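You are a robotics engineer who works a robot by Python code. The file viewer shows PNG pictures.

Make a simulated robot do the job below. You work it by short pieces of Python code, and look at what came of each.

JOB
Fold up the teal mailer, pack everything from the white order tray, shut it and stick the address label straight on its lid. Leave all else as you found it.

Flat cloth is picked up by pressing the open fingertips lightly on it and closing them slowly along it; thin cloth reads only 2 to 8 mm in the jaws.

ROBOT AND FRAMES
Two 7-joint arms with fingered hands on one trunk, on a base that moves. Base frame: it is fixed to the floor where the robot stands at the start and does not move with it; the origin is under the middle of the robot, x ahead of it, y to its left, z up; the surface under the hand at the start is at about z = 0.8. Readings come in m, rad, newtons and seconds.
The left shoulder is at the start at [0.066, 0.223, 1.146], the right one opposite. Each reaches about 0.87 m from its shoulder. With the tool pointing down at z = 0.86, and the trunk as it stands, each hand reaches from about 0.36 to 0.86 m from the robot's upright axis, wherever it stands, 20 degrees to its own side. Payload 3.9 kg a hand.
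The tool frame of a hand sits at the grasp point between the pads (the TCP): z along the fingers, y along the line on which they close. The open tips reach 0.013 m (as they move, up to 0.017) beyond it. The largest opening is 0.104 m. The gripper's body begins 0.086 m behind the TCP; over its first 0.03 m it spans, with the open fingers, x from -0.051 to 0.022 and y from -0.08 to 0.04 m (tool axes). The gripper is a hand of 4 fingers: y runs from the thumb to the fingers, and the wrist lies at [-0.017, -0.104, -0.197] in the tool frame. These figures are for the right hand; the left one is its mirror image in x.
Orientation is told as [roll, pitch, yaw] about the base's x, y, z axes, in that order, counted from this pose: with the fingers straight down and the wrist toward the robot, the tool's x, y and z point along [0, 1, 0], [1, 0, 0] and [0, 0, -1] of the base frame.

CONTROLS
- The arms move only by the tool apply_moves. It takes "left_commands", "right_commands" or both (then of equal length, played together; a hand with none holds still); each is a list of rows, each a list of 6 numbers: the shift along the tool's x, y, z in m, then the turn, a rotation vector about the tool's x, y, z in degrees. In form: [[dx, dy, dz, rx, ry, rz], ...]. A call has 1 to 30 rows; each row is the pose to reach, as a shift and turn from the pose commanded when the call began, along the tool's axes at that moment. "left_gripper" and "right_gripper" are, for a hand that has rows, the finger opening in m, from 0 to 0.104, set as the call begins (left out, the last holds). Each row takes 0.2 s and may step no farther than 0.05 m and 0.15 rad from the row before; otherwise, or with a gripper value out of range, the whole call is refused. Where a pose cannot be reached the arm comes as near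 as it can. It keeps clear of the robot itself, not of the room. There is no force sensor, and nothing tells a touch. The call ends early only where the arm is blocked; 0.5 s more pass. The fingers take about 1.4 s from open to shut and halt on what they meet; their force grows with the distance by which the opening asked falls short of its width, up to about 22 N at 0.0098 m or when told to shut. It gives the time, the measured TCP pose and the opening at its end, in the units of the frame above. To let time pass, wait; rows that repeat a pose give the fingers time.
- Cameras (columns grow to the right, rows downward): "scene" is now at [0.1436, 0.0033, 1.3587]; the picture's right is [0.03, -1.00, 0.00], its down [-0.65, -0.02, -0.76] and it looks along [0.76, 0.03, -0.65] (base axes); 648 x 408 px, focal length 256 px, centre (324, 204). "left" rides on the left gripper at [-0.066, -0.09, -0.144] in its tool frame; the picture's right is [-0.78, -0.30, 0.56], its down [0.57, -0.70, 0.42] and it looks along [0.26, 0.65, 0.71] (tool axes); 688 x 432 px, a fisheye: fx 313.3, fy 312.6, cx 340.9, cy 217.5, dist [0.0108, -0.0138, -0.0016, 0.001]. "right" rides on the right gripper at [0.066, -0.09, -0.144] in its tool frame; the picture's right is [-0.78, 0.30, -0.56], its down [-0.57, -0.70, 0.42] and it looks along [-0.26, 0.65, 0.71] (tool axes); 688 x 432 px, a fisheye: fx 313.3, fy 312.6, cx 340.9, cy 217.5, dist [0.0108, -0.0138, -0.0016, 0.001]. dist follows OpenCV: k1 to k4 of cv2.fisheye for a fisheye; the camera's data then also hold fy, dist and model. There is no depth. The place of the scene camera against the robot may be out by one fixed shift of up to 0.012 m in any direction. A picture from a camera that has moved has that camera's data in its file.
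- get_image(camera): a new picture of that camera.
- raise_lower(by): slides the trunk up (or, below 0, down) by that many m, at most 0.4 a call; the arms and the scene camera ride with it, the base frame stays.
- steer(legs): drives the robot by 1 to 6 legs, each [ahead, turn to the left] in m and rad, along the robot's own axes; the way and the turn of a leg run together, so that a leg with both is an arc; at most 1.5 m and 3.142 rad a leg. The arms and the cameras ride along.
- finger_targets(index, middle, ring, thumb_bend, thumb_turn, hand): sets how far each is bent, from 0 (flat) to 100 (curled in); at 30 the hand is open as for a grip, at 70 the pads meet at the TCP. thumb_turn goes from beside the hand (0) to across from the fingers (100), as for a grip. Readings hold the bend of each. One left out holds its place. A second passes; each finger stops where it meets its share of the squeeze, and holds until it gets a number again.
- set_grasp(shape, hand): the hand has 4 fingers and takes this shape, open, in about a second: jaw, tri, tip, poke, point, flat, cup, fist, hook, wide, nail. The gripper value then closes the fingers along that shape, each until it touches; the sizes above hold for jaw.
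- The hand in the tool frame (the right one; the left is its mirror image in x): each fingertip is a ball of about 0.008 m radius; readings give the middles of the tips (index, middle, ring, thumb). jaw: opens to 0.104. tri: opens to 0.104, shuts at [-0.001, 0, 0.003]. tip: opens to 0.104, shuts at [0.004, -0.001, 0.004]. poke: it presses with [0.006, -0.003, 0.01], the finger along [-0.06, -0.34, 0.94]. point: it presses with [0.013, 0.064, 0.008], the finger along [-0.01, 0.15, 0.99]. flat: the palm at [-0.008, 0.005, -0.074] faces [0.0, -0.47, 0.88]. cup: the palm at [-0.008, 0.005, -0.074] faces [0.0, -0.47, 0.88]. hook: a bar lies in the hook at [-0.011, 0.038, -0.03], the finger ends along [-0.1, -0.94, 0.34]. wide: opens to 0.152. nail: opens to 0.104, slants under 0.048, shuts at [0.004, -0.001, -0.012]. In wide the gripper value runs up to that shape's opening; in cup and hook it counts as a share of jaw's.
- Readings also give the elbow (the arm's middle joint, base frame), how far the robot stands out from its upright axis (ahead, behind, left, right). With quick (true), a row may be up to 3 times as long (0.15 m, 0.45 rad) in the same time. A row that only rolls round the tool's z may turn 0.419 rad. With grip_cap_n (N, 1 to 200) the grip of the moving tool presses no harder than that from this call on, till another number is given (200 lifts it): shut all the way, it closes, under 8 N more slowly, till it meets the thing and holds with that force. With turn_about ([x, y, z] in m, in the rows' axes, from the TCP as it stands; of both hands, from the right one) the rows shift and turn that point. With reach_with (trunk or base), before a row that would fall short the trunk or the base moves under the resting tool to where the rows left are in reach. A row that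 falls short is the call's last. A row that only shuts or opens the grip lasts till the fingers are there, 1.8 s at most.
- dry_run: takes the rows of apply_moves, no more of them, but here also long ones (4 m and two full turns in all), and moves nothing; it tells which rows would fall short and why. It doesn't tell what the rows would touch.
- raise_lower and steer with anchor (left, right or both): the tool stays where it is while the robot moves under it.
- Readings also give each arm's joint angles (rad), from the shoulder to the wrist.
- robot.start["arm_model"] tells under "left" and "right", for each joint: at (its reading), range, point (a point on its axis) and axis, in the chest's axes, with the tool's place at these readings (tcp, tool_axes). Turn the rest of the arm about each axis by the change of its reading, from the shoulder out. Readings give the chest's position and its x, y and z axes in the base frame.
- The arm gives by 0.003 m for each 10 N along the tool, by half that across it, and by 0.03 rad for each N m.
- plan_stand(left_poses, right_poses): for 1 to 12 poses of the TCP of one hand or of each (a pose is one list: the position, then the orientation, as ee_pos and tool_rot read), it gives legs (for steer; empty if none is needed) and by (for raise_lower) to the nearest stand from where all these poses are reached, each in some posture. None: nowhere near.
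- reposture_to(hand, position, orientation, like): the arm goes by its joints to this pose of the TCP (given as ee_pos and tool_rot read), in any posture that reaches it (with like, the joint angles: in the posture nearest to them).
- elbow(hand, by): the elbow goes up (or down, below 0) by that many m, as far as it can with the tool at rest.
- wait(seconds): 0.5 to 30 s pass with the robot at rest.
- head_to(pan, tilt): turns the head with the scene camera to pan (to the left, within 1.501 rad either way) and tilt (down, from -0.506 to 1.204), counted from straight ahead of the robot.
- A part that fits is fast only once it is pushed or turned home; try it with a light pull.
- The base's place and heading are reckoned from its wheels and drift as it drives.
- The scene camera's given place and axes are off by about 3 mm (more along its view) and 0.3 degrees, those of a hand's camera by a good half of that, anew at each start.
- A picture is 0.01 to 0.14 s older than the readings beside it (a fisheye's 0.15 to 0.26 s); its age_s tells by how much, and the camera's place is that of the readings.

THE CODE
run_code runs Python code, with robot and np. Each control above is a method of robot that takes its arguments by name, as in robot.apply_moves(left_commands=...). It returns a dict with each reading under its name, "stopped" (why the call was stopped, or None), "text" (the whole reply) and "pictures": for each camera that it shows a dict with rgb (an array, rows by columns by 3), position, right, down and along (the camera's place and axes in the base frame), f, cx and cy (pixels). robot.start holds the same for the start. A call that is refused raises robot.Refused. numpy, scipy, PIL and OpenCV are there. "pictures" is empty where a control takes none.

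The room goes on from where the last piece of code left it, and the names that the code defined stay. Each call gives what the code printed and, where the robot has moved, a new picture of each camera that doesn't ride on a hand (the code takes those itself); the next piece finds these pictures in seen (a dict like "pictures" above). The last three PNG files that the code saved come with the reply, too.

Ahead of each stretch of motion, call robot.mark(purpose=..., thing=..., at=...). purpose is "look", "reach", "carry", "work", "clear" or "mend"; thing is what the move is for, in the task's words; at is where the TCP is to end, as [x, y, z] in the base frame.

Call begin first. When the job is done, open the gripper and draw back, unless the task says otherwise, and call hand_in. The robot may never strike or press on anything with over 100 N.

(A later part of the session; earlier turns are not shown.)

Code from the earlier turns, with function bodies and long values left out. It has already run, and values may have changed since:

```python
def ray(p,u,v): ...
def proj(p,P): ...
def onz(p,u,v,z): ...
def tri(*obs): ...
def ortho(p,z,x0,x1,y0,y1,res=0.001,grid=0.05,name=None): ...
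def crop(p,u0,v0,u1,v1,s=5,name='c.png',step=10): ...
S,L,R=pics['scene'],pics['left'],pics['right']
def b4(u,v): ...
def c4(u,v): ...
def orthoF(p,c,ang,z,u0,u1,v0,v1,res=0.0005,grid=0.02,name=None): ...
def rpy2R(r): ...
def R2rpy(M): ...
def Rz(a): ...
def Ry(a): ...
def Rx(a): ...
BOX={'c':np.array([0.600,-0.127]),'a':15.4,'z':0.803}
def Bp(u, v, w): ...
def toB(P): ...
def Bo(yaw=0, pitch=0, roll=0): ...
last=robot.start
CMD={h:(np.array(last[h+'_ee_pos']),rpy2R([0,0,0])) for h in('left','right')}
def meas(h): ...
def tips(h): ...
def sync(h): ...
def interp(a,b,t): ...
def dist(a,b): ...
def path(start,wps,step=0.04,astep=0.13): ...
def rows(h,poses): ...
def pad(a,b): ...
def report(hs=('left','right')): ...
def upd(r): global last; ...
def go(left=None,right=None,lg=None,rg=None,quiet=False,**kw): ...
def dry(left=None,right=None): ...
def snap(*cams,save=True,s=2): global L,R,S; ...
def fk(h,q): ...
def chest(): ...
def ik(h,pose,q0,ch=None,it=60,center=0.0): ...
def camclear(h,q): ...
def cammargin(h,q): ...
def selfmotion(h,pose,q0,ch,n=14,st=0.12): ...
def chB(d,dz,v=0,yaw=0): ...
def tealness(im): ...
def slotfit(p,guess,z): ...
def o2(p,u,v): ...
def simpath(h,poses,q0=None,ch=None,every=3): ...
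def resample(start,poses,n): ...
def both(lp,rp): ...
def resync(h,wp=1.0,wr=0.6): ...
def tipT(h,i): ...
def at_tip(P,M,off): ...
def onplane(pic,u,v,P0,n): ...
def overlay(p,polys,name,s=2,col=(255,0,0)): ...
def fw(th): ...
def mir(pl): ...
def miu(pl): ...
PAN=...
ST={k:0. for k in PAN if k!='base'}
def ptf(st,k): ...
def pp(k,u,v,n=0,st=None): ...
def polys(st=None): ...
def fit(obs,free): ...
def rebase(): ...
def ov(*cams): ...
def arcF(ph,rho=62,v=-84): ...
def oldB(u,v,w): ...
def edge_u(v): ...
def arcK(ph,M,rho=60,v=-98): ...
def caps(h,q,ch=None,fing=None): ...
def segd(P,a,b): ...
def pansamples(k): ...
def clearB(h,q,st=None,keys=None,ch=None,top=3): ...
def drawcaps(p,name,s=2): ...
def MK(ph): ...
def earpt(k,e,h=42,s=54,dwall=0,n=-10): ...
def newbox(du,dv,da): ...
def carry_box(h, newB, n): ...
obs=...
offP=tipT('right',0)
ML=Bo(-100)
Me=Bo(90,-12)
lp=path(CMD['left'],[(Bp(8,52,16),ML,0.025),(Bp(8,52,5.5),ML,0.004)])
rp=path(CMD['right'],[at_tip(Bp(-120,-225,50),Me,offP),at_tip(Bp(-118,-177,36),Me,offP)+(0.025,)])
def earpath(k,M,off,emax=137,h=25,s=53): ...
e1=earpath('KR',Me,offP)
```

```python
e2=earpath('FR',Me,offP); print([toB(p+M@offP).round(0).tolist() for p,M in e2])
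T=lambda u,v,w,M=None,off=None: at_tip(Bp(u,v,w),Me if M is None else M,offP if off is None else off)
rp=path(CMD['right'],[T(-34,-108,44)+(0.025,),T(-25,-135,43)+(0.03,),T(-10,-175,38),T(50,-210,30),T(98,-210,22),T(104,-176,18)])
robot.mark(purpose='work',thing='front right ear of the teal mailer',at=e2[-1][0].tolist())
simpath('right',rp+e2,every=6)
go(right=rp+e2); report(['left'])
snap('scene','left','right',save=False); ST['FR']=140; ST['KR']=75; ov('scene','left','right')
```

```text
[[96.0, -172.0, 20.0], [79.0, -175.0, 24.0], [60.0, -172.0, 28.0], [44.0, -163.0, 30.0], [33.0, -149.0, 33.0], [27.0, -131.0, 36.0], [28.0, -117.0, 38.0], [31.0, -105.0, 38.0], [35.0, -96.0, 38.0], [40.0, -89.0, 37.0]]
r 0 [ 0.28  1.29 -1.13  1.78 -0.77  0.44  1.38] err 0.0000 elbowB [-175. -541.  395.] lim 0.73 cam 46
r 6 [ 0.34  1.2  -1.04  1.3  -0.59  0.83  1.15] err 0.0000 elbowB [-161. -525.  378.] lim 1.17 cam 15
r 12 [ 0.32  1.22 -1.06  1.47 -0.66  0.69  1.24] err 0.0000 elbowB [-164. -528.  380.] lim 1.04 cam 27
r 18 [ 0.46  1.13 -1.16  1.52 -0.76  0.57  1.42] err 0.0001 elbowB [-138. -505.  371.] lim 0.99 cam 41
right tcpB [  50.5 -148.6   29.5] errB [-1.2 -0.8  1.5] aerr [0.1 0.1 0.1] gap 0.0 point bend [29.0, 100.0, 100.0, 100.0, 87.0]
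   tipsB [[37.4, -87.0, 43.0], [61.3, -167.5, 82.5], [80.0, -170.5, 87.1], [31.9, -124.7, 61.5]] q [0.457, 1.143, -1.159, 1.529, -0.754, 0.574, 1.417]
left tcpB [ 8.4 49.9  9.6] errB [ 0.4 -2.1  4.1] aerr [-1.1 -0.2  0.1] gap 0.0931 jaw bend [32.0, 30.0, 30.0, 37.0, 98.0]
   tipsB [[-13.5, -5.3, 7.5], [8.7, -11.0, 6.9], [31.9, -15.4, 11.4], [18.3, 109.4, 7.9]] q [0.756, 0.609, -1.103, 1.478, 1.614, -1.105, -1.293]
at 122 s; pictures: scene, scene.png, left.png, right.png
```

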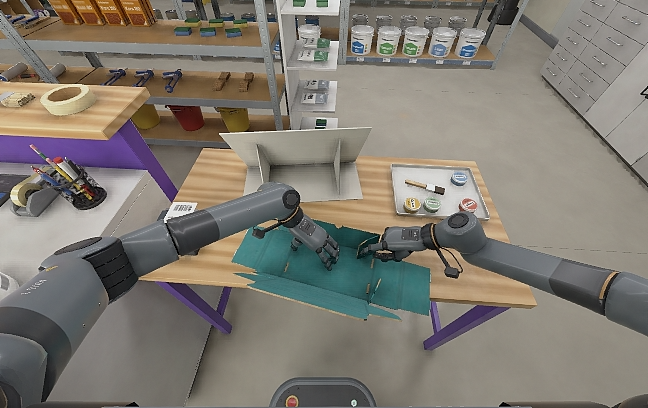

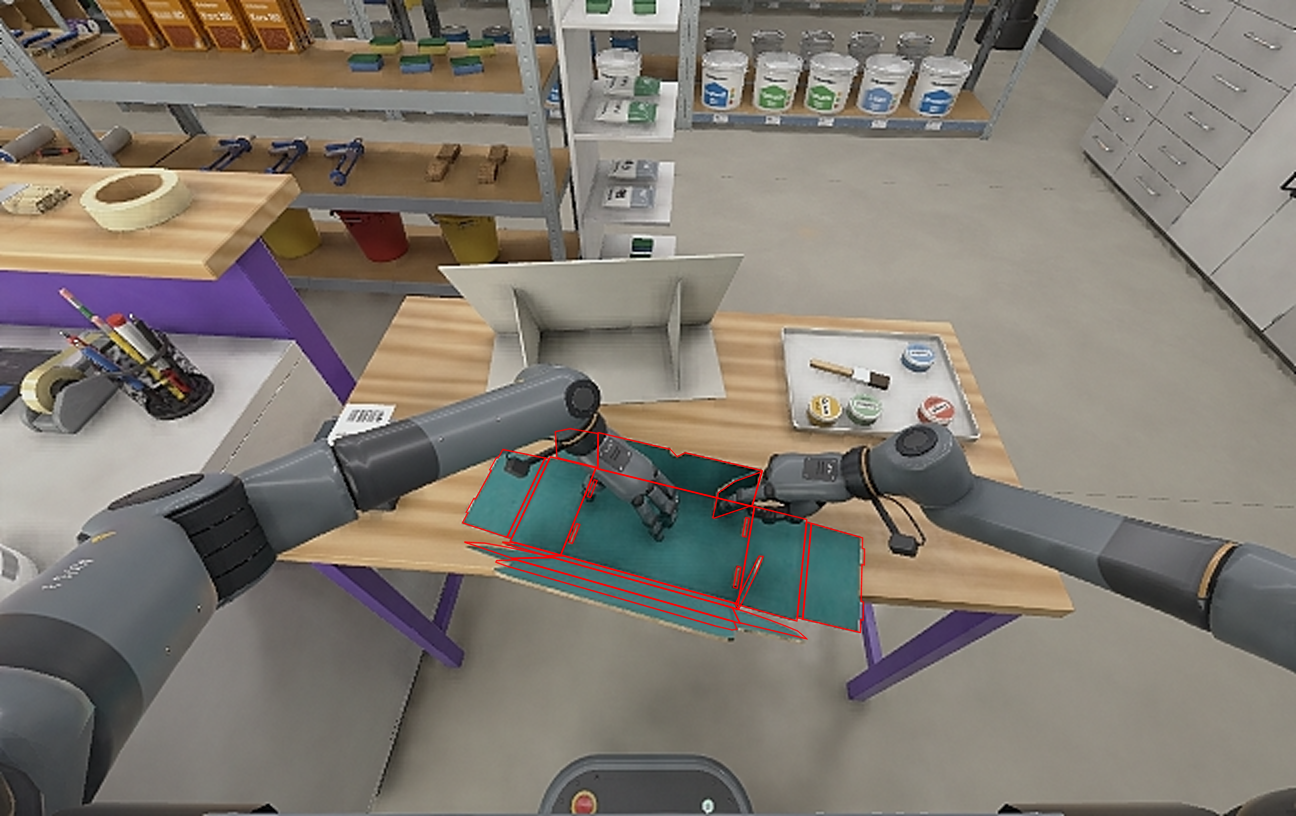

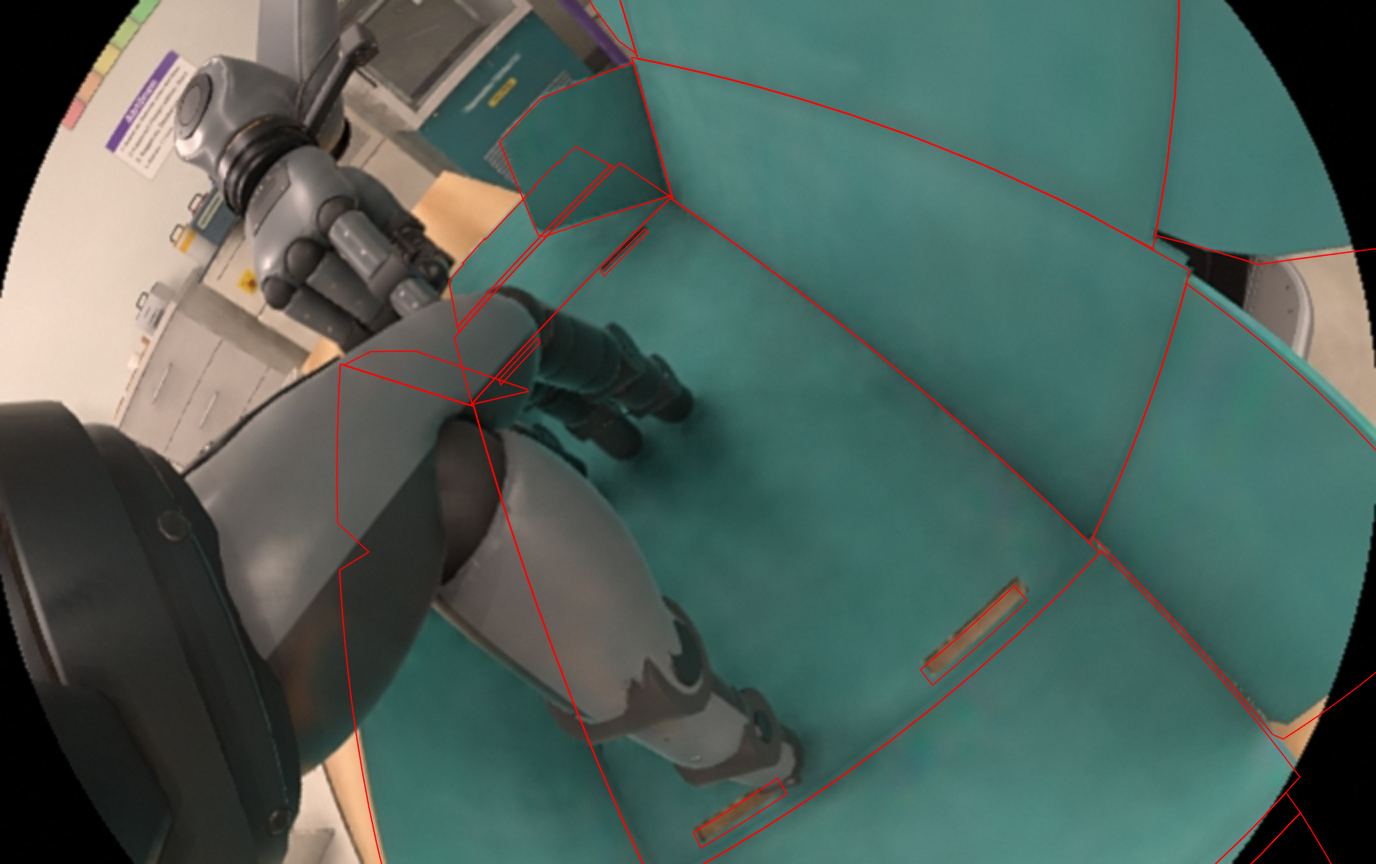

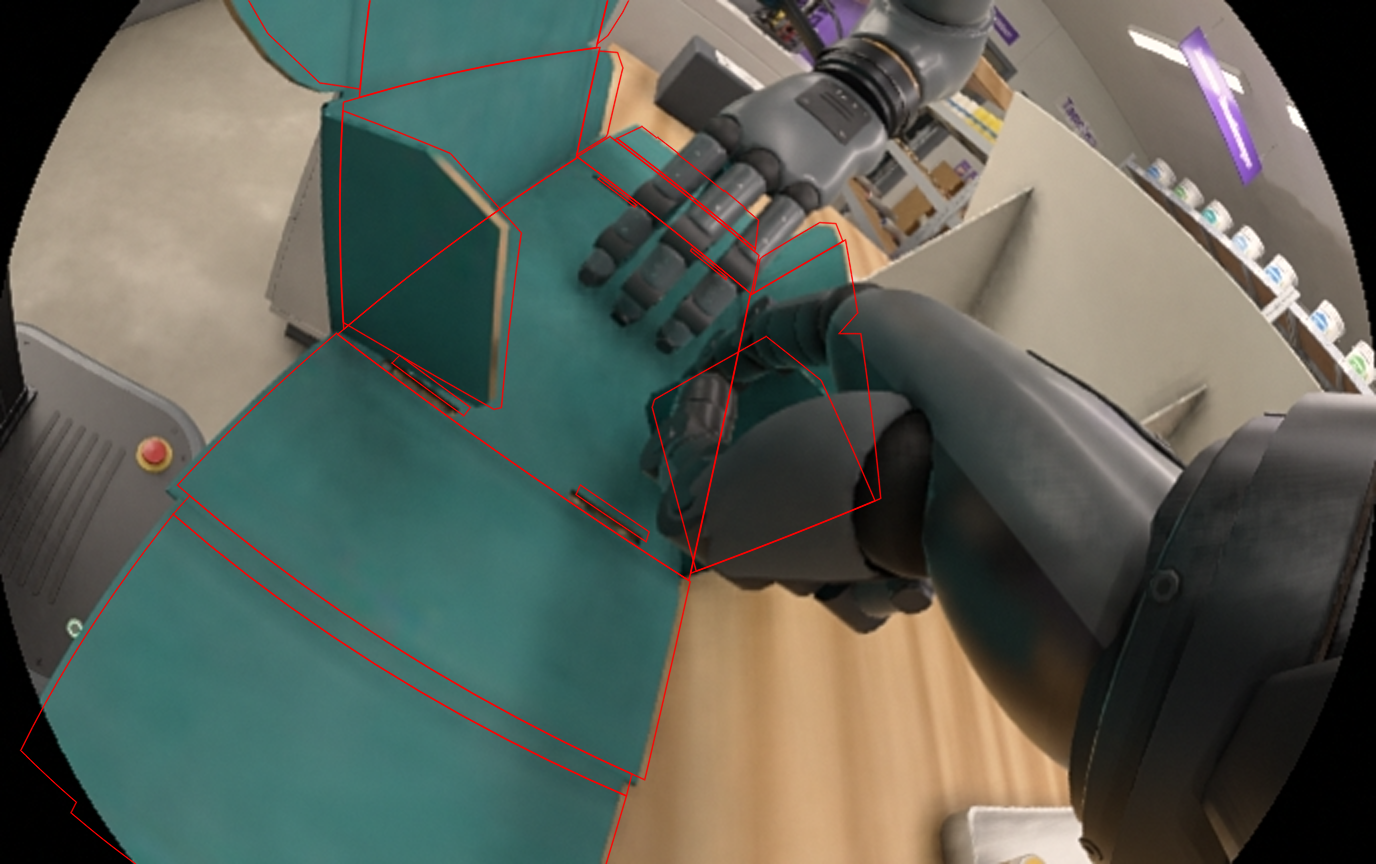

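```python
ST.update(K=65,FR=75,KR=75)
Mw=Bo(88,-20)
robot.mark(purpose='reach',thing='right side wall of the teal mailer',at=Bp(-80,-375,-60).tolist())
rp=path(CMD['right'],[T(28,-112,40)+(0.025,),T(18,-150,42),T(-10,-240,60),(Bp(-75,-390,55),Mw)])
go(right=rp)
upd(robot.set_grasp(shape='wide',hand='right')); print(last['right_fingertips'],last['right_bend'],last['right_finger_gap'])
snap('scene','left','right',save=False); ov('scene','left','right')
```

```text
right tcpB [ -74.9 -391.9   55.9] errB [ 0.1 -1.9  0.9] aerr [-0.2 -0.3  0. ] gap 0.0961 point bend [29.0, 100.0, 100.0, 100.0, 87.0]
   tipsB [[-85.6, -331.8, 77.0], [-65.3, -418.1, 106.0], [-46.8, -422.3, 110.3], [-93.1, -371.8, 90.6]] q [-0.511, 1.613, -0.623, 1.705, -0.099, 0.909, 0.555]
[[0.0155, 0.0808, -0.0129], [-0.0113, 0.081, -0.0111], [-0.0359, 0.0727, -0.0102], [0.0018, -0.073, -0.005]] [15.0, 18.0, 21.0, 0.0, 96.0] 0.1401
at 127 s; pictures: scene, scene.png, left.png, right.png
```

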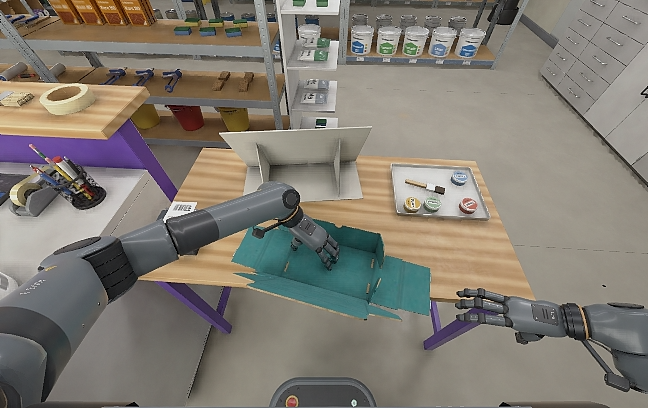

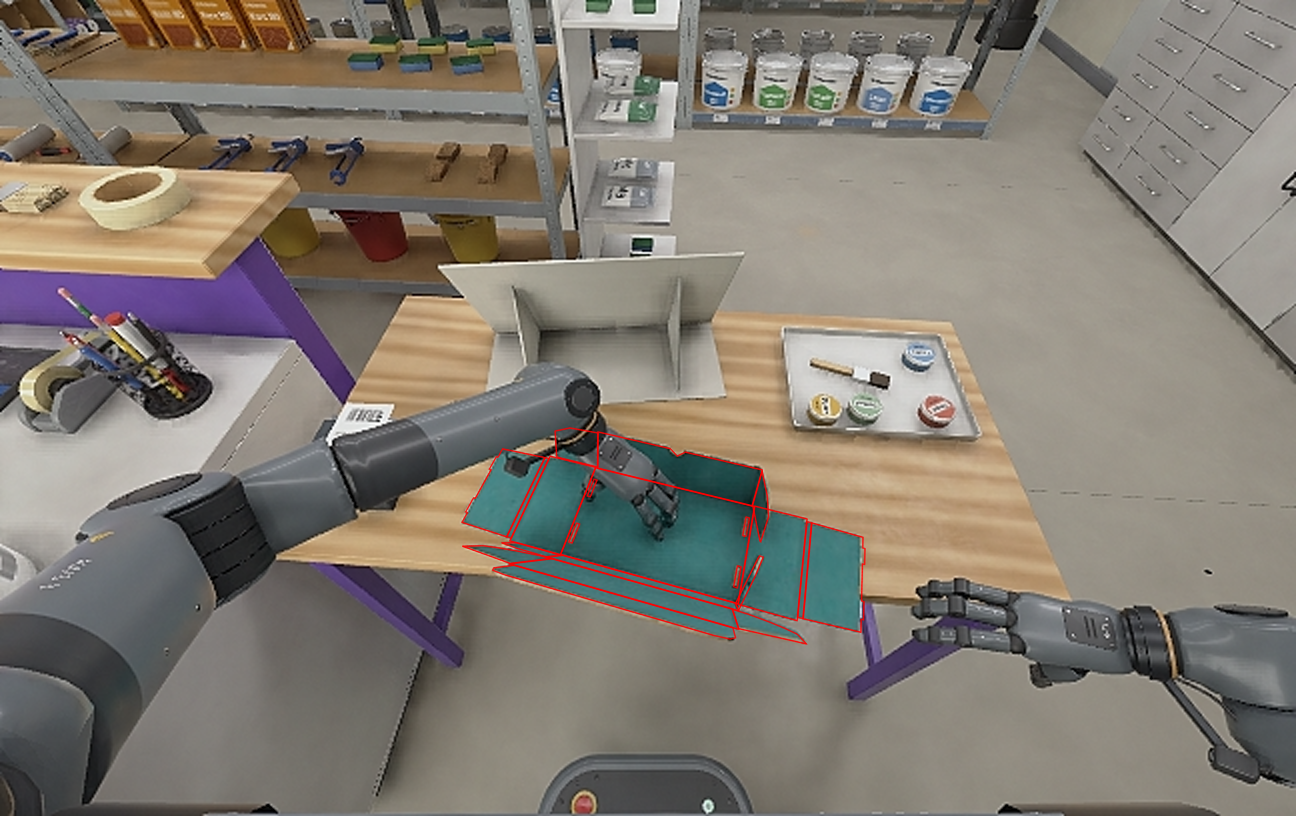

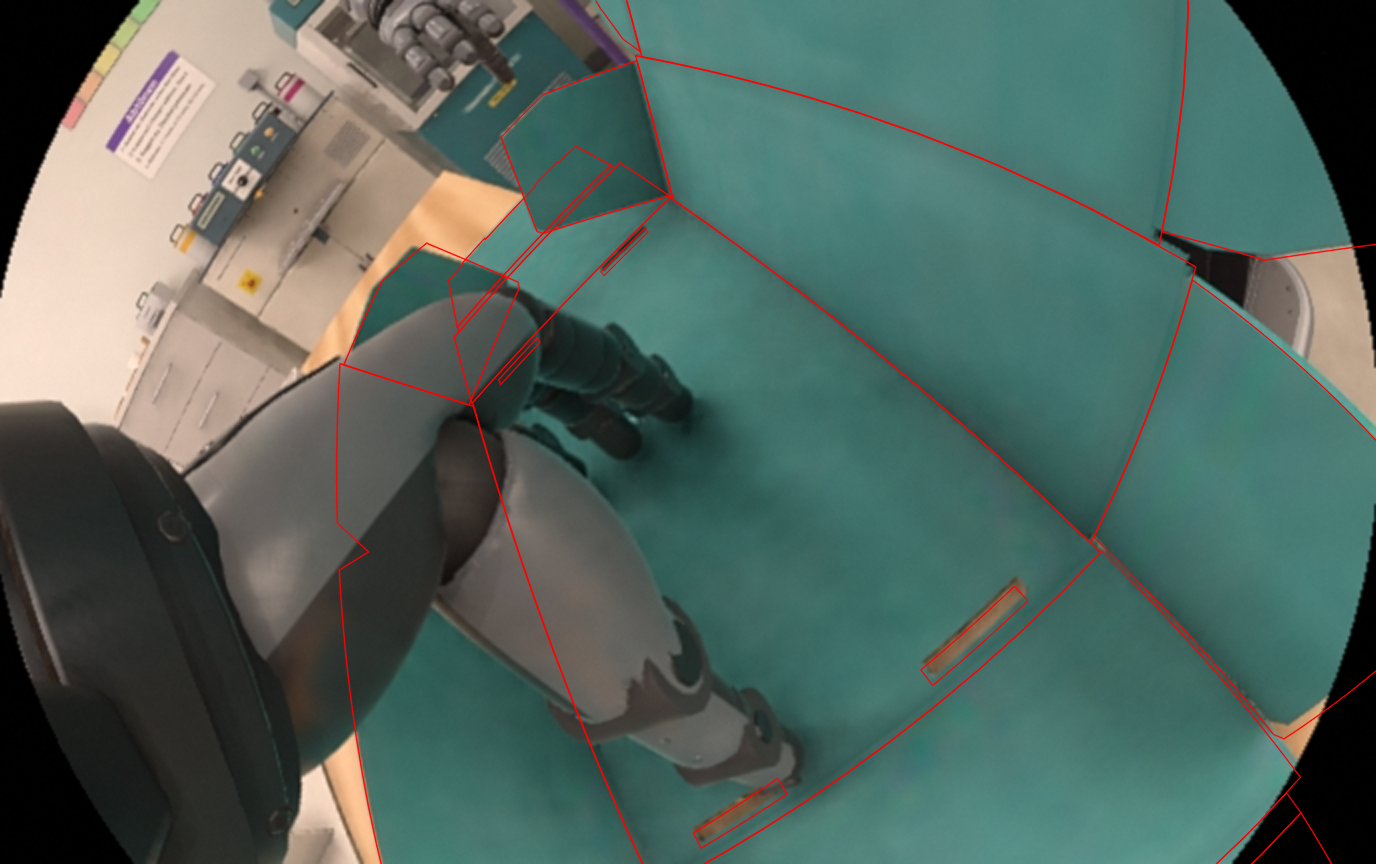

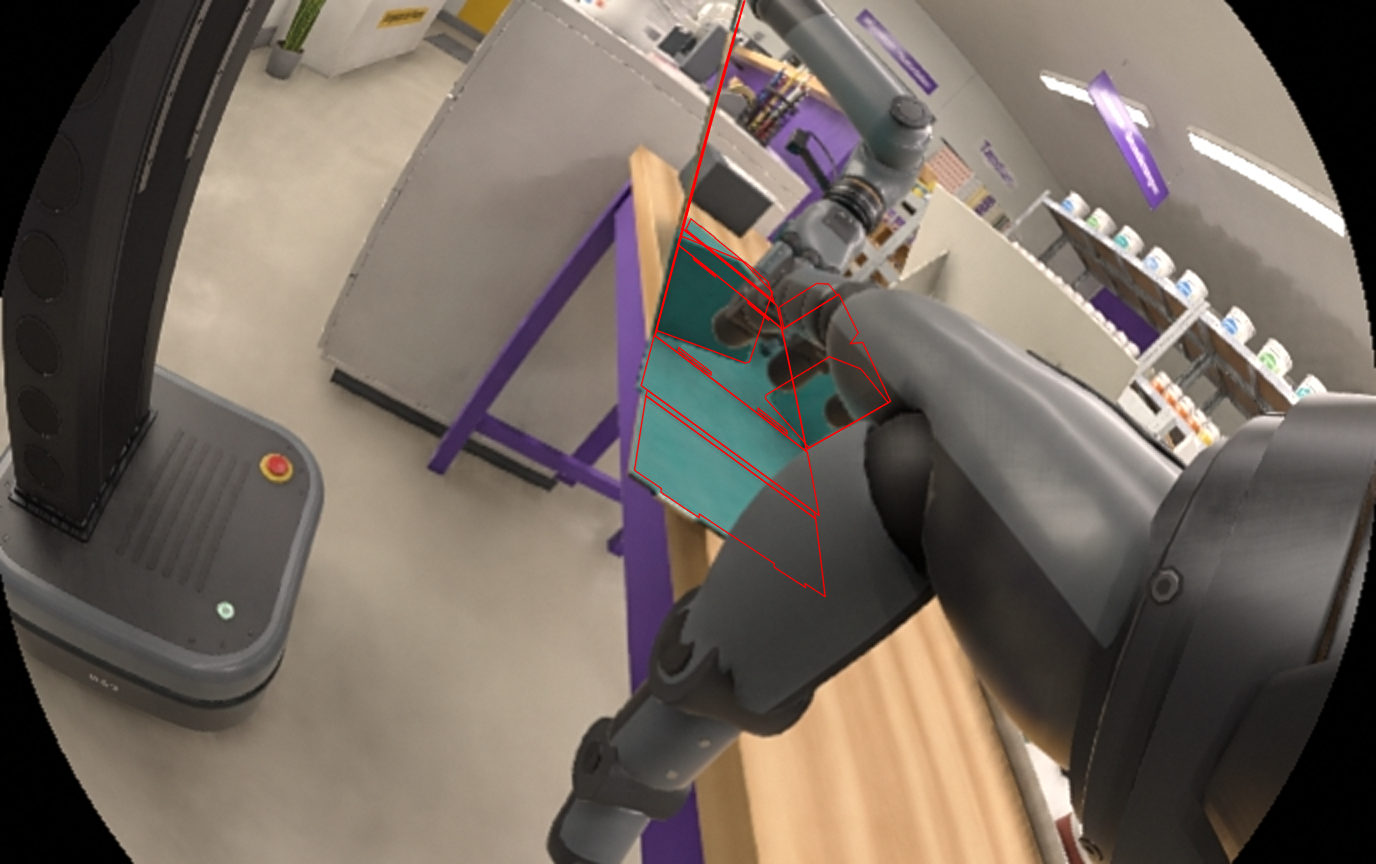

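```python
resync('right',0.6,0.3)
offW=np.array([-0.0113,0.086,-0.014])
def flappt(side,al,be,u=0,d=52,n=-11):
    sg=1 if side=='L' else -1; st=dict(ST); st['A'+side]=al; st['B'+side]=be; st['C'+side]=be
    return pp('C'+side,u,sg*(208+d),n,st)
for pt in(-20,-15):
    Mw=Bo(88,pt)
    r1=path(CMD['right'],[T(-66,-304,10,Mw,offW),T(-66,-300,-28,Mw,offW)+(0.02,),T(-66,-262,-28,Mw,offW)+(0.02,)])
    r2=[T(*flappt('R',a,b,u),Mw,offW) for a,b,u in[(0,0,-66),(8,2,-64),(17,4,-60),(26,7,-54),(35,10,-44),(44,13,-30),(53,16,-14),(62,19,-2),(70,22,2),(77,24,2)]]
    print(pt); simpath('right',r1+r2,every=2)
print([toB(p+M@offW).round(0).tolist() for p,M in r2])
```

```text
-20
r 0 [-0.41  1.5  -0.7   1.61 -0.18  0.91  0.59] err 0.0000 elbowB [-273. -588.  451.] lim 0.74 cam 7
r 2 [-0.28  1.31 -0.82  1.43 -0.27  0.93  0.58] err 0.0000 elbowB [-273. -575.  394.] lim 0.88 cam 7
r 4 [-0.2   1.19 -0.89  1.27 -0.3   0.95  0.56] err 0.0000 elbowB [-270. -560.  360.] lim 0.95 cam 6
r 6 [-0.19  1.18 -0.89  1.36 -0.33  0.86  0.59] err 0.0000 elbowB [-269. -557.  356.] lim 0.96 cam 7
r 8 [-0.25  1.29 -0.83  1.52 -0.31  0.82  0.63] err 0.0000 elbowB [-271. -572.  389.] lim 0.90 cam 9
r 10 [-0.3   1.43 -0.76  1.7  -0.28  0.76  0.7 ] err 0.0000 elbowB [-266. -583.  428.] lim 0.81 cam 11
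r 12 [-0.24  1.5  -0.74  1.82 -0.29  0.69  0.83] err 0.0000 elbowB [-250. -583.  447.] lim 0.69 cam 16
r 14 [-0.05  1.48 -0.82  1.86 -0.38  0.63  1.01] err 0.0000 elbowB [-226. -575.  438.] lim 0.66 cam 24
r 16 [ 0.08  1.41 -0.91  1.88 -0.48  0.54  1.14] err 0.0000 elbowB [-209. -565.  422.] lim 0.64 cam 31
-15
r 0 [-0.42  1.53 -0.7   1.64 -0.18  0.88  0.6 ] err 0.0000 elbowB [-271. -589.  458.] lim 0.73 cam 7
r 2 [-0.3   1.38 -0.81  1.52 -0.3   0.82  0.63] err 0.0000 elbowB [-271. -580.  414.] lim 0.85 cam 8
r 4 [-0.22  1.26 -0.88  1.38 -0.34  0.84  0.61] err 0.0000 elbowB [-268. -568.  379.] lim 0.93 cam 8
r 6 [-0.2   1.25 -0.9   1.46 -0.37  0.75  0.66] err 0.0000 elbowB [-265. -565.  374.] lim 0.95 cam 10
r 8 [-0.26  1.37 -0.84  1.61 -0.35  0.71  0.7 ] err 0.0000 elbowB [-266. -578.  408.] lim 0.89 cam 11
r 10 [-0.3   1.5  -0.76  1.78 -0.31  0.67  0.76] err 0.0000 elbowB [-259. -585.  448.] lim 0.74 cam 14
r 12 [-0.22  1.58 -0.75  1.88 -0.33  0.62  0.9 ] err 0.0000 elbowB [-243. -583.  467.] lim 0.63 cam 21
r 14 [ 0.    1.54 -0.85  1.9  -0.46  0.57  1.13] err 0.0000 elbowB [-218. -575.  457.] lim 0.61 cam 30
r 16 [ 0.16  1.47 -0.96  1.92 -0.59  0.5   1.29] err 0.0000 elbowB [-199. -565.  440.] lim 0.60 cam 39
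[[-66.0, -260.0, -11.0], [-64.0, -260.0, 12.0], [-60.0, -256.0, 37.0], [-54.0, -246.0, 62.0], [-44.0, -231.0, 85.0], [-30.0, -211.0, 104.0], [-14.0, -189.0, 118.0], [-2.0, -163.0, 128.0], [2.0, -139.0, 131.0], [2.0, -120.0, 130.0]]
at 127 s; pictures: none, as the robot has not moved
```

```python
Mw=Bo(88,-20)
r1=path(CMD['right'],[T(-66,-306,10,Mw,offW),T(-66,-302,-28,Mw,offW)+(0.02,),T(-66,-262,-28,Mw,offW)+(0.02,)])
r2=[T(*flappt('R',a,b,u),Mw,offW) for a,b,u in[(0,0,-66),(8,2,-64),(17,4,-60),(26,7,-54),(35,10,-44),(44,13,-30),(53,16,-14),(62,19,-2)]]
robot.mark(purpose='work',thing='right side wall of the teal mailer',at=r2[-1][0].tolist())
go(right=r1+r2,rg=0.152); report(['left'])
snap('scene','left','right',save=False); ST.update(AR=62,BR=19,CR=19); ov('scene','left','right')
```

```text
right tcpB [ -14.7 -237.8   85.2] errB [1.2 1.1 0.2] aerr [-0.2  0.2  0.5] gap 0.1517 wide bend [14.0, 17.0, 12.0, 0.0, 96.0]
   tipsB [[-28.2, -164.9, 127.1], [-1.6, -165.2, 123.5], [23.5, -165.3, 129.3], [-17.2, -321.0, 70.2]] q [-0.037, 1.482, -0.826, 1.859, -0.393, 0.628, 1.03]
left tcpB [10.1 51.1 11.8] errB [ 2.1 -0.9  6.3] aerr [-1.1 -0.4  0.6] gap 0.0928 jaw bend [32.0, 31.0, 30.0, 37.0, 98.0]
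   tipsB [[-11.4, -4.2, 9.6], [10.8, -8.1, 9.3], [34.1, -14.0, 13.7], [19.6, 110.7, 10.1]] q [0.757, 0.613, -1.1, 1.484, 1.613, -1.101, -1.285]
at 131 s; pictures: scene, scene.png, left.png, right.png
```

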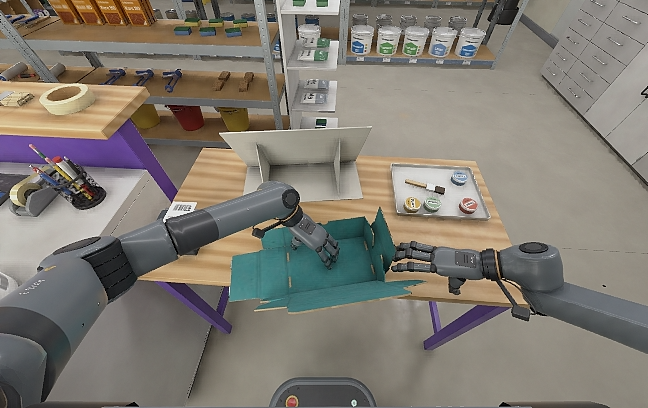

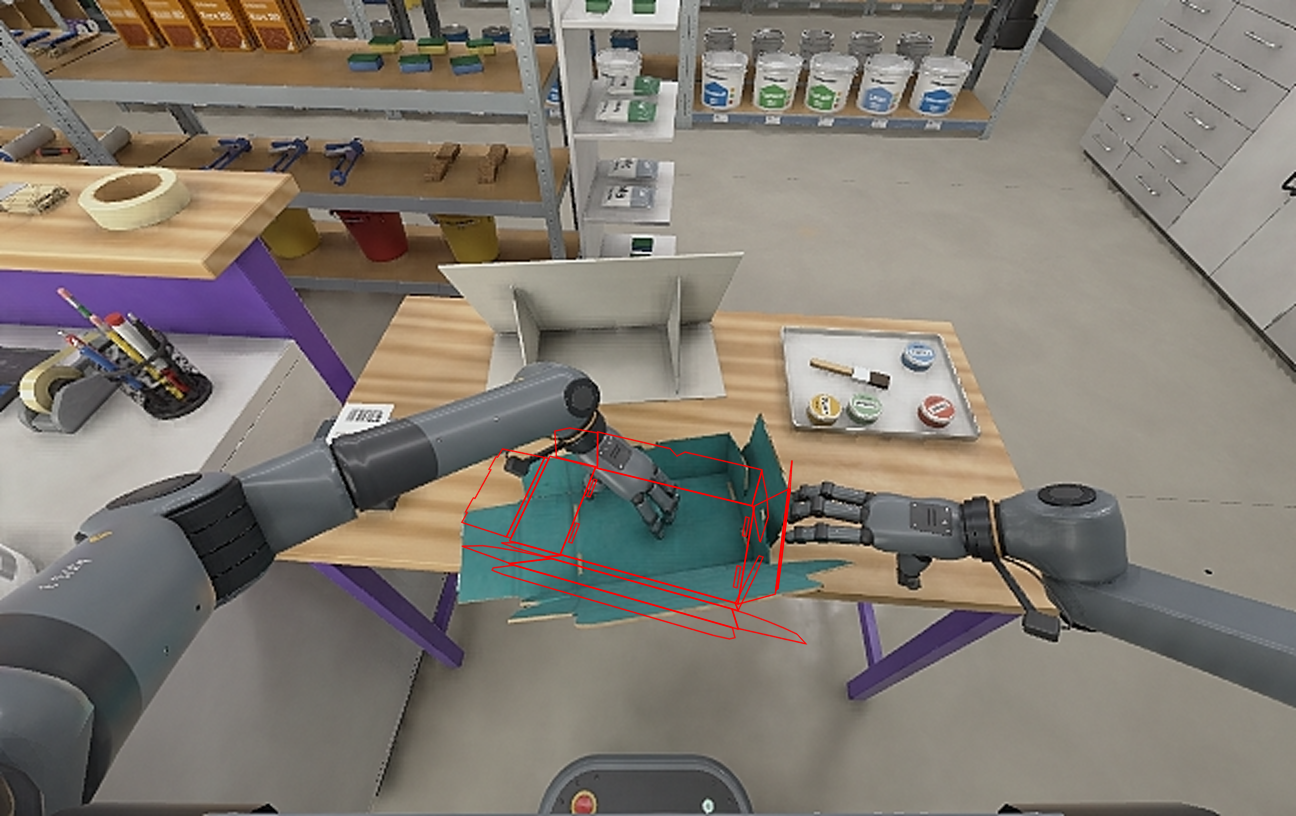

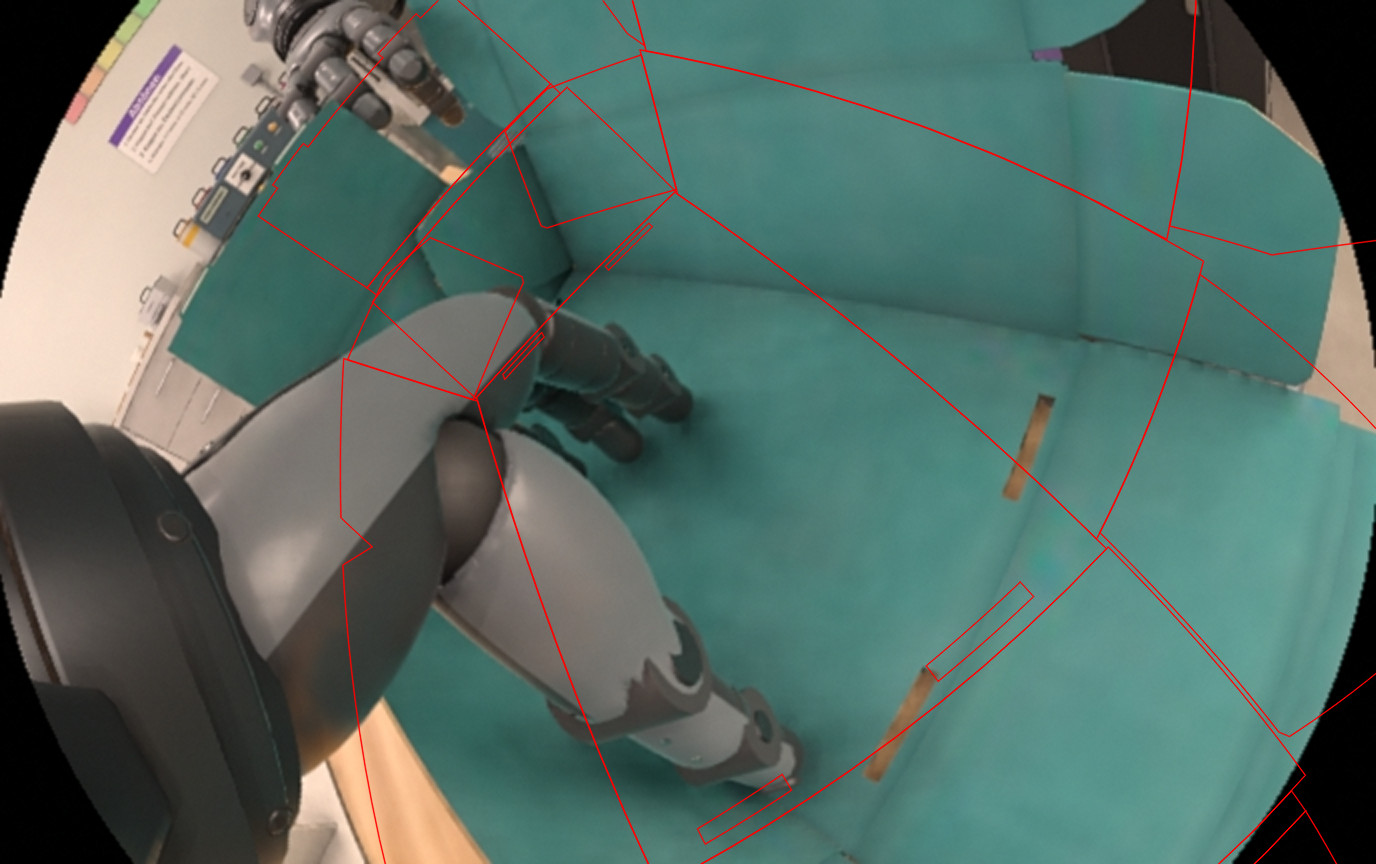

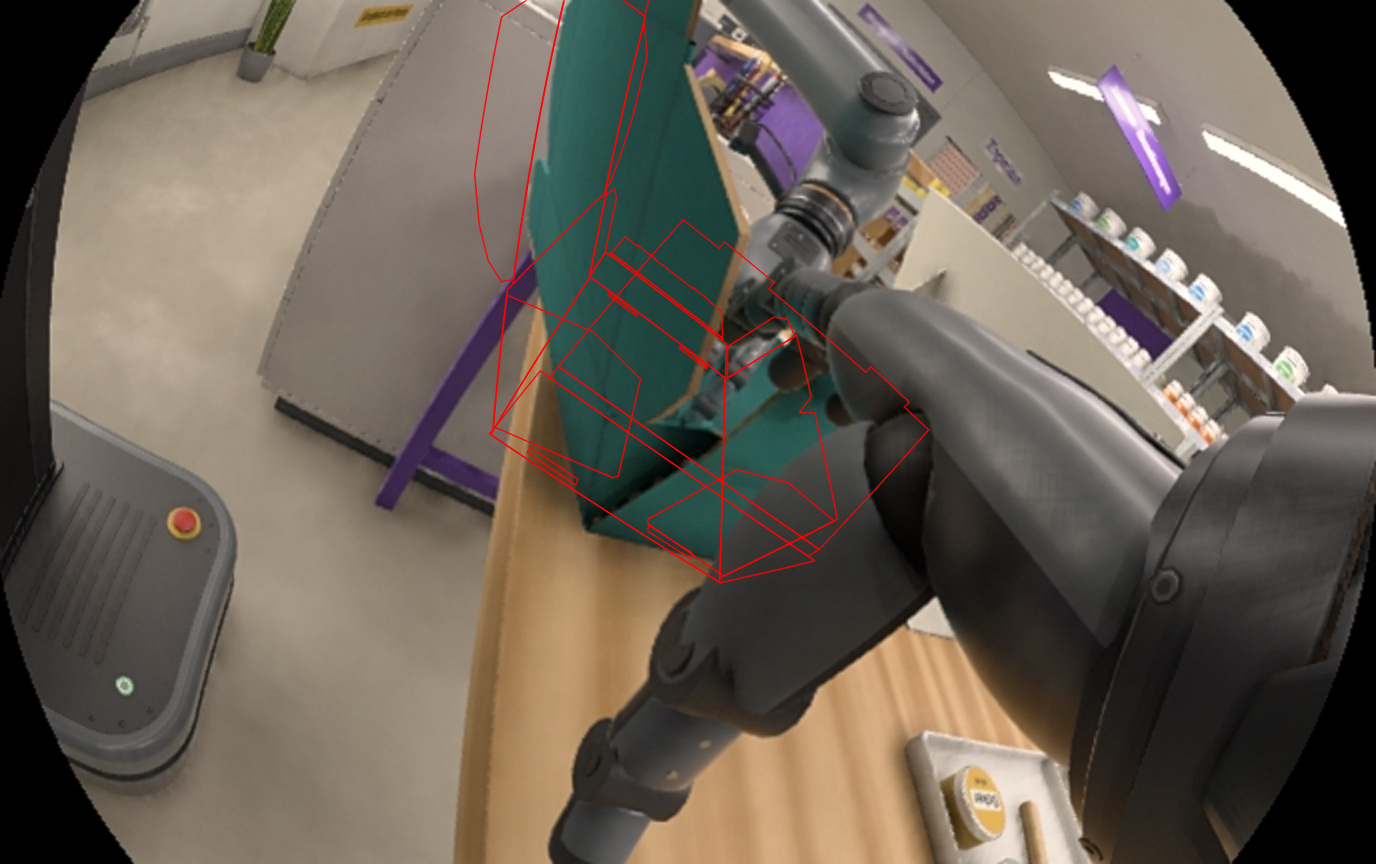

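```python
snap('scene','left','right',save=True)
print(BOX, ST)
import inspect
print(PAN)
```

```text
{'c': array([ 0.55742275, -0.16264946]), 'a': -0.47694339148223897, 'z': 0.8035} {'F': 75.87131092073034, 'K': 65, 'FL': 0.0, 'FR': 75, 'KL': 0.0, 'KR': 75, 'lid': 0, 'T': 0.0, 'DL': 0.0, 'DR': 0.0, 'AL': 0.0, 'BL': 0.0, 'CL': 0.0, 'AR': 62, 'BR': 19, 'CR': 19, 'du': 0.0, 'dv': 0.0, 'dw': 0, 'da': 0.0, 'pit': 0, 'rol': 0.0}
{'base': (None, None, None, [(73.4, 124.5), (73.4, -124.5), (-73.4, -124.5), (-73.4, 124.5)]), 'F': ('base', (73.4, 0), (0, -1), [(73.4, 121), (148, 121), (148, 11), (137, 0), (148, -11), (148, -121), (73.4, -121)]), 'K': ('base', (-73.4, 0), (0, 1), [(-73.4, 121), (-148.5, 121), (-148.5, -121), (-73.4, -121)]), 'FL': ('F', (0, 121), (1, 0), [(76, 121), (146, 121), (143, 165), (130, 189.5), (78, 189.5), (76, 187)]), 'FR': ('F', (0, -121), (-1, 0), [(76, -121), (146, -121), (143, -165), (130, -189.5), (78, -189.5), (76, -187)]), 'KL': ('K', (0, 121), (1, 0), [(-76, 121), (-146, 121), (-143, 165), (-130, 189.5), (-78, 189.5), (-76, 187)]), 'KR': ('K', (0, -121), (-1, 0), [(-76, -121), (-146, -121), (-143, -165), (-130, -189.5), (-78, -189.5), (-76, -187)]), 'lid': ('K', (-148.5, 0), (0, 1), [(-148.5, 113.5), (-290, 113.5), (-290, -113.5), (-148.5, -113.5)]), 'T': ('lid', (-290, 0), (0, 1), [(-290, 108), (-340, 108), (-353, 103), (-358, 90), (-358, -90), (-353, -103), (-340, -108), (-290, -108)]), 'DL': ('lid', (0, 113.5), (1, 0), [(-151, 113.5), (-156, 132), (-172, 153), (-190, 168), (-210, 179), (-261, 179), (-286, 113.5)]), 'DR': ('lid', (0, -113.5), (-1, 0), [(-151, -113.5), (-156, -132), (-172, -153), (-190, -168), (-210, -179), (-261, -179), (-286, -113.5)]), 'AL': ('base', (0, 124.5), (1, 0), [(74, 124.5), (74, 201), (-74, 201), (-74, 124.5)]), 'BL':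 ('AL', (0, 201), (1, 0), [(69.5, 201), (69.5, 208), (-69.5, 208), (-69.5, 201)]), 'CL': ('BL', (0, 208), (1, 0), [(69.5, 208), (66.5, 280), (50, 280), (50, 283), (26, 283), (26, 280), (-26, 280), (-26, 283), (-50, 283), (-50, 280), (-66.5, 280), (-69.5, 208)]), 'AR': ('base', (0, -124.5), (-1, 0), [(74, -124.5), (74, -201), (-74, -201), (-74, -124.5)]), 'BR': ('AR', (0, -201), (-1, 0), [(69.5, -201), (69.5, -208), (-69.5, -208), (-69.5, -201)]), 'CR': ('BR', (0, -208), (-1, 0), [(69.5, -208), (66.5, -280), (50, -280), (50, -283), (26, -283), (26, -280), (-26, -280), (-26, -283), (-50, -283), (-50, -280), (-66.5, -280), (-69.5, -208)])}
at 135 s; pictures: scene.png, left.png, right.png
```

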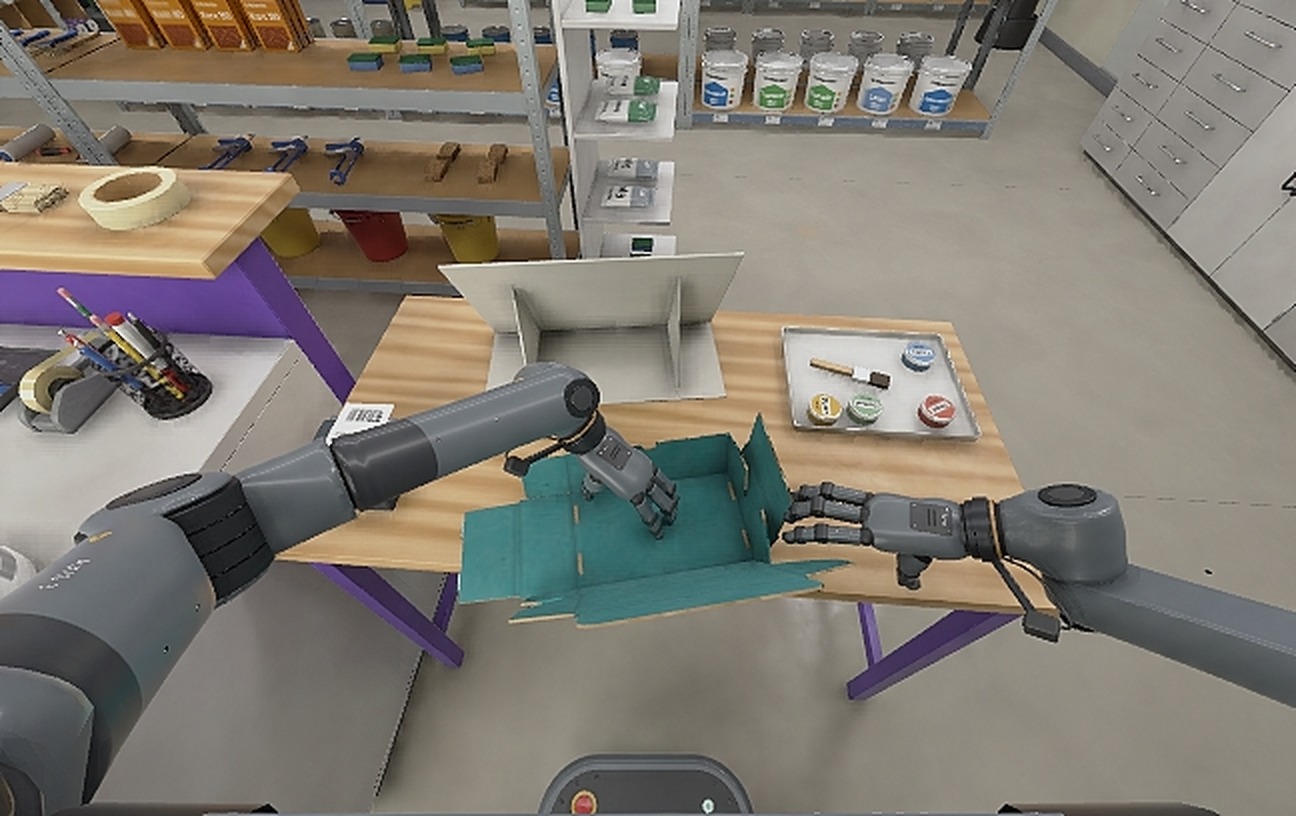

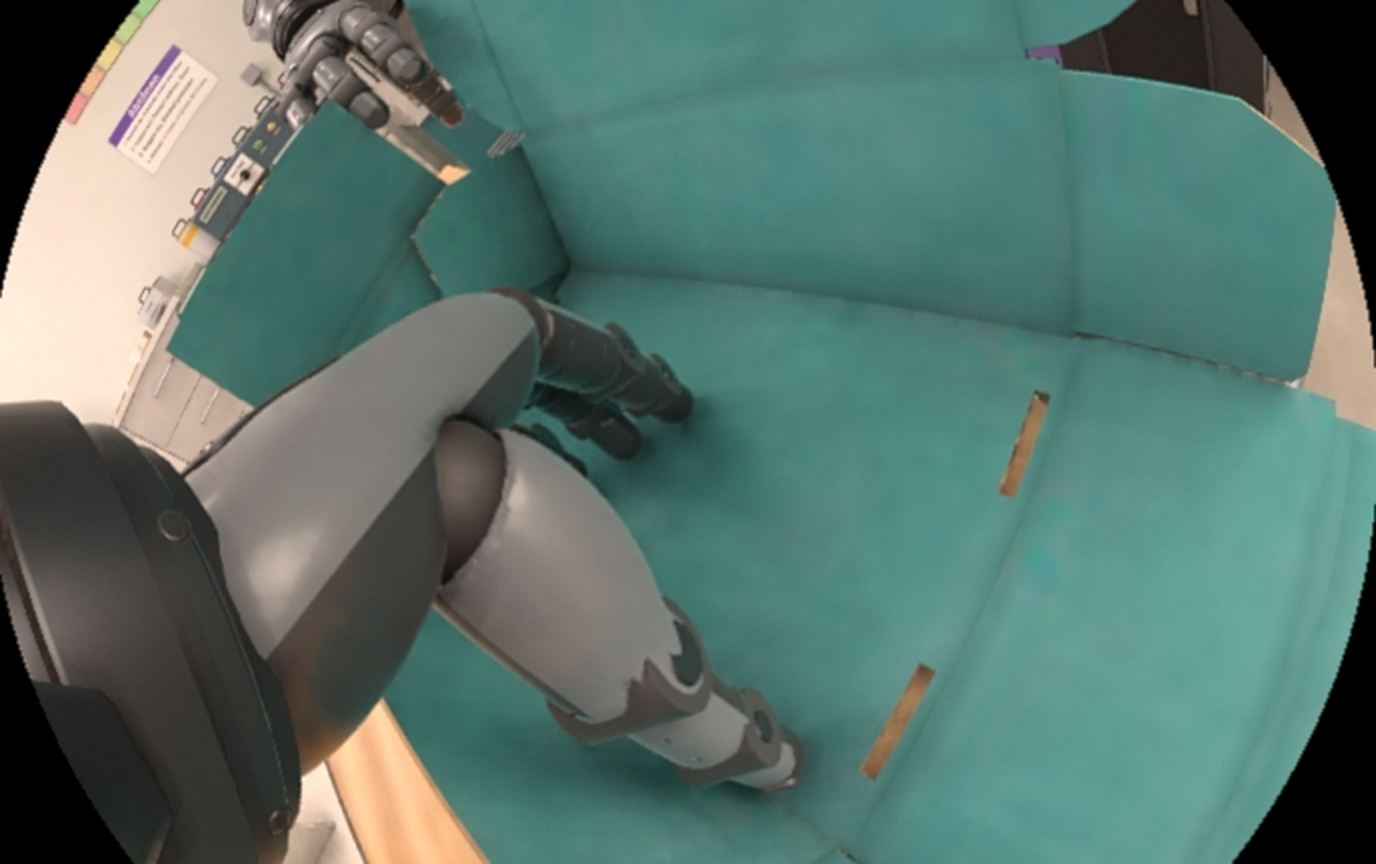

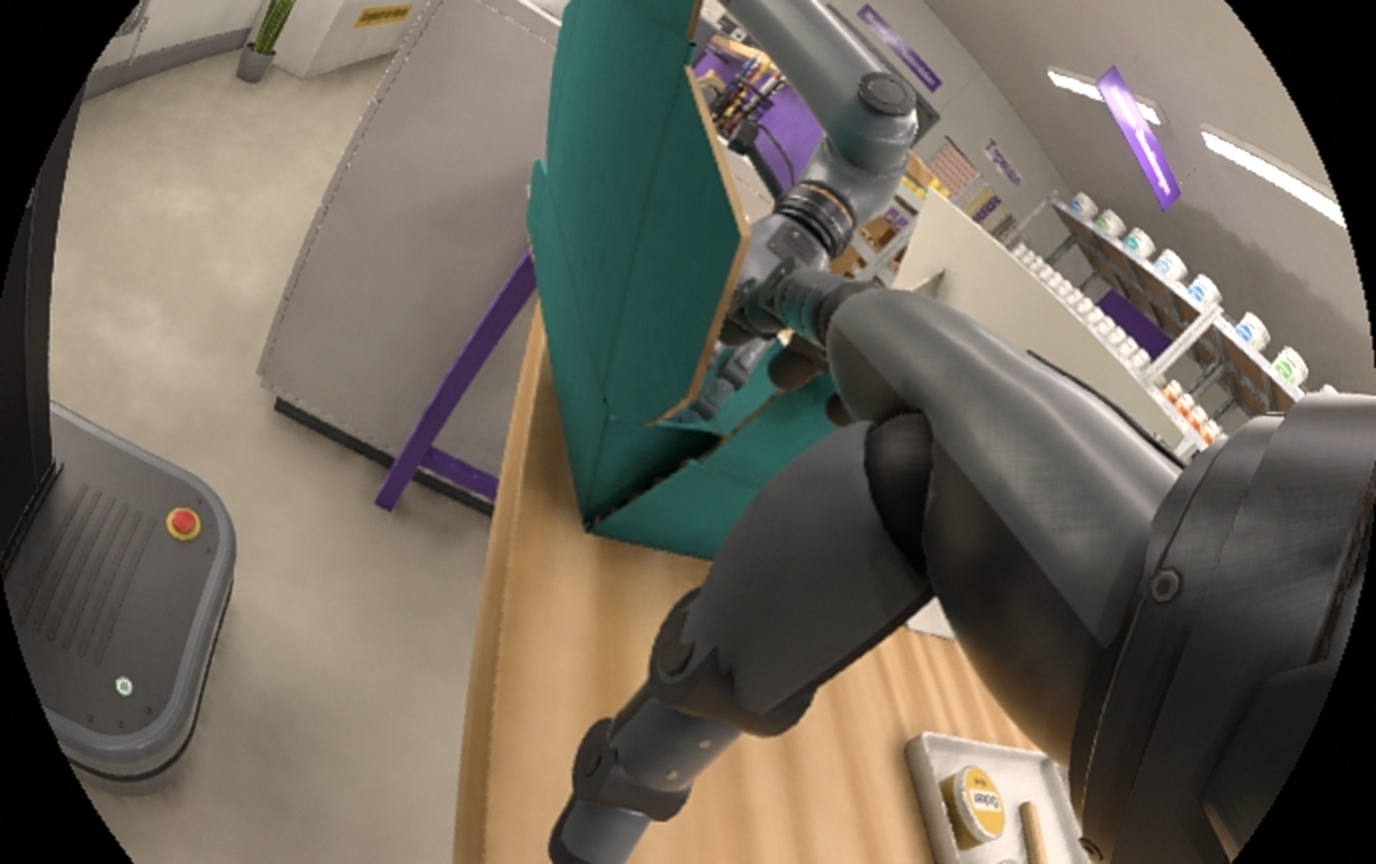

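```python
ST.update(da=24,AR=70,BR=10,CR=10)
obs=[(L,(1026,445),'base',(-38,117.5)),(L,(899,721),'base',(38,117.5)),(L,(1080,337),'base',(-74,122)),(L,(570,266),'base',(-74,-122)),(L,(1335,402),'AL',(-74,201)),(L,(1062,66),'K',(-148.5,121)),(L,(167,348),'CR',(66.5,-280)),(L,(327,98),'CR',(-66.5,-280)),
(S,(459,602),'CL',(-66.5,280)),(S,(464,511),'CL',(66.5,280)),(S,(760,413),'CR',(66.5,-280)),(S,(851,562),'DR',(-261,-179)),(S,(509,620),'DL',(-261,179)),(R,(588,530),'base',(-74,-124.5)),(R,(690,461),'AR',(-74,-201)),
(S,(577,514),'base',(38,117.5)),(S,(581,560),'base',(-38,117.5)),(S,(731,487),'base',(38,-117.5)),(S,(746,532),'base',(-38,-117.5))]
fit(obs,['du','dv','da','AR','BR','CR','K'])
oldBOX=dict(BOX)
rebase()
ov('scene','left','right')
for h in ['left','right']:
    print(h,[toB(t).round() for t in tips(h)], toB(CMD[h][0]).round(), R2rpy(Rz(-BOX['a'])@CMD[h][1]))
print([ (v,round(edge_u(v))) for v in (-280,-124,0,124,200,280)])
```

```text
{'du': 5.0, 'dv': 0.4, 'da': 24.7, 'AR': 76.5, 'BR': -30.1, 'CR': 47.0, 'K': 65.3} res [0.4 1.7 1.4 2.3 3.4 5.4 1.4 0.4 0.9 0.7 0.6 4.3 0.5 1.  1.7 0.1 2.  2.4
 3.3]
{'c': array([ 0.56244915, -0.16232852]), 'a': 24.20830914244747, 'z': 0.8035}
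left [array([-17.,   3.,  10.]), array([  2., -10.,   9.]), array([ 20., -25.,  14.]), array([59., 94., 10.])] [24. 46.  5.] [ 0.          0.         -2.17616819]
right [array([ -99., -136.,  127.]), array([ -75., -148.,  123.]), array([ -52., -158.,  129.]), array([-154., -283.,   70.])] [-119. -209.   85.] [ 1.11022302e-16 -3.49065850e-01  1.10505081e+00]
[(-280, -149), (-124, -111), (0, -81), (124, -52), (200, -34), (280, -14)]
at 135 s; pictures: scene.png, left.png, right.png
```

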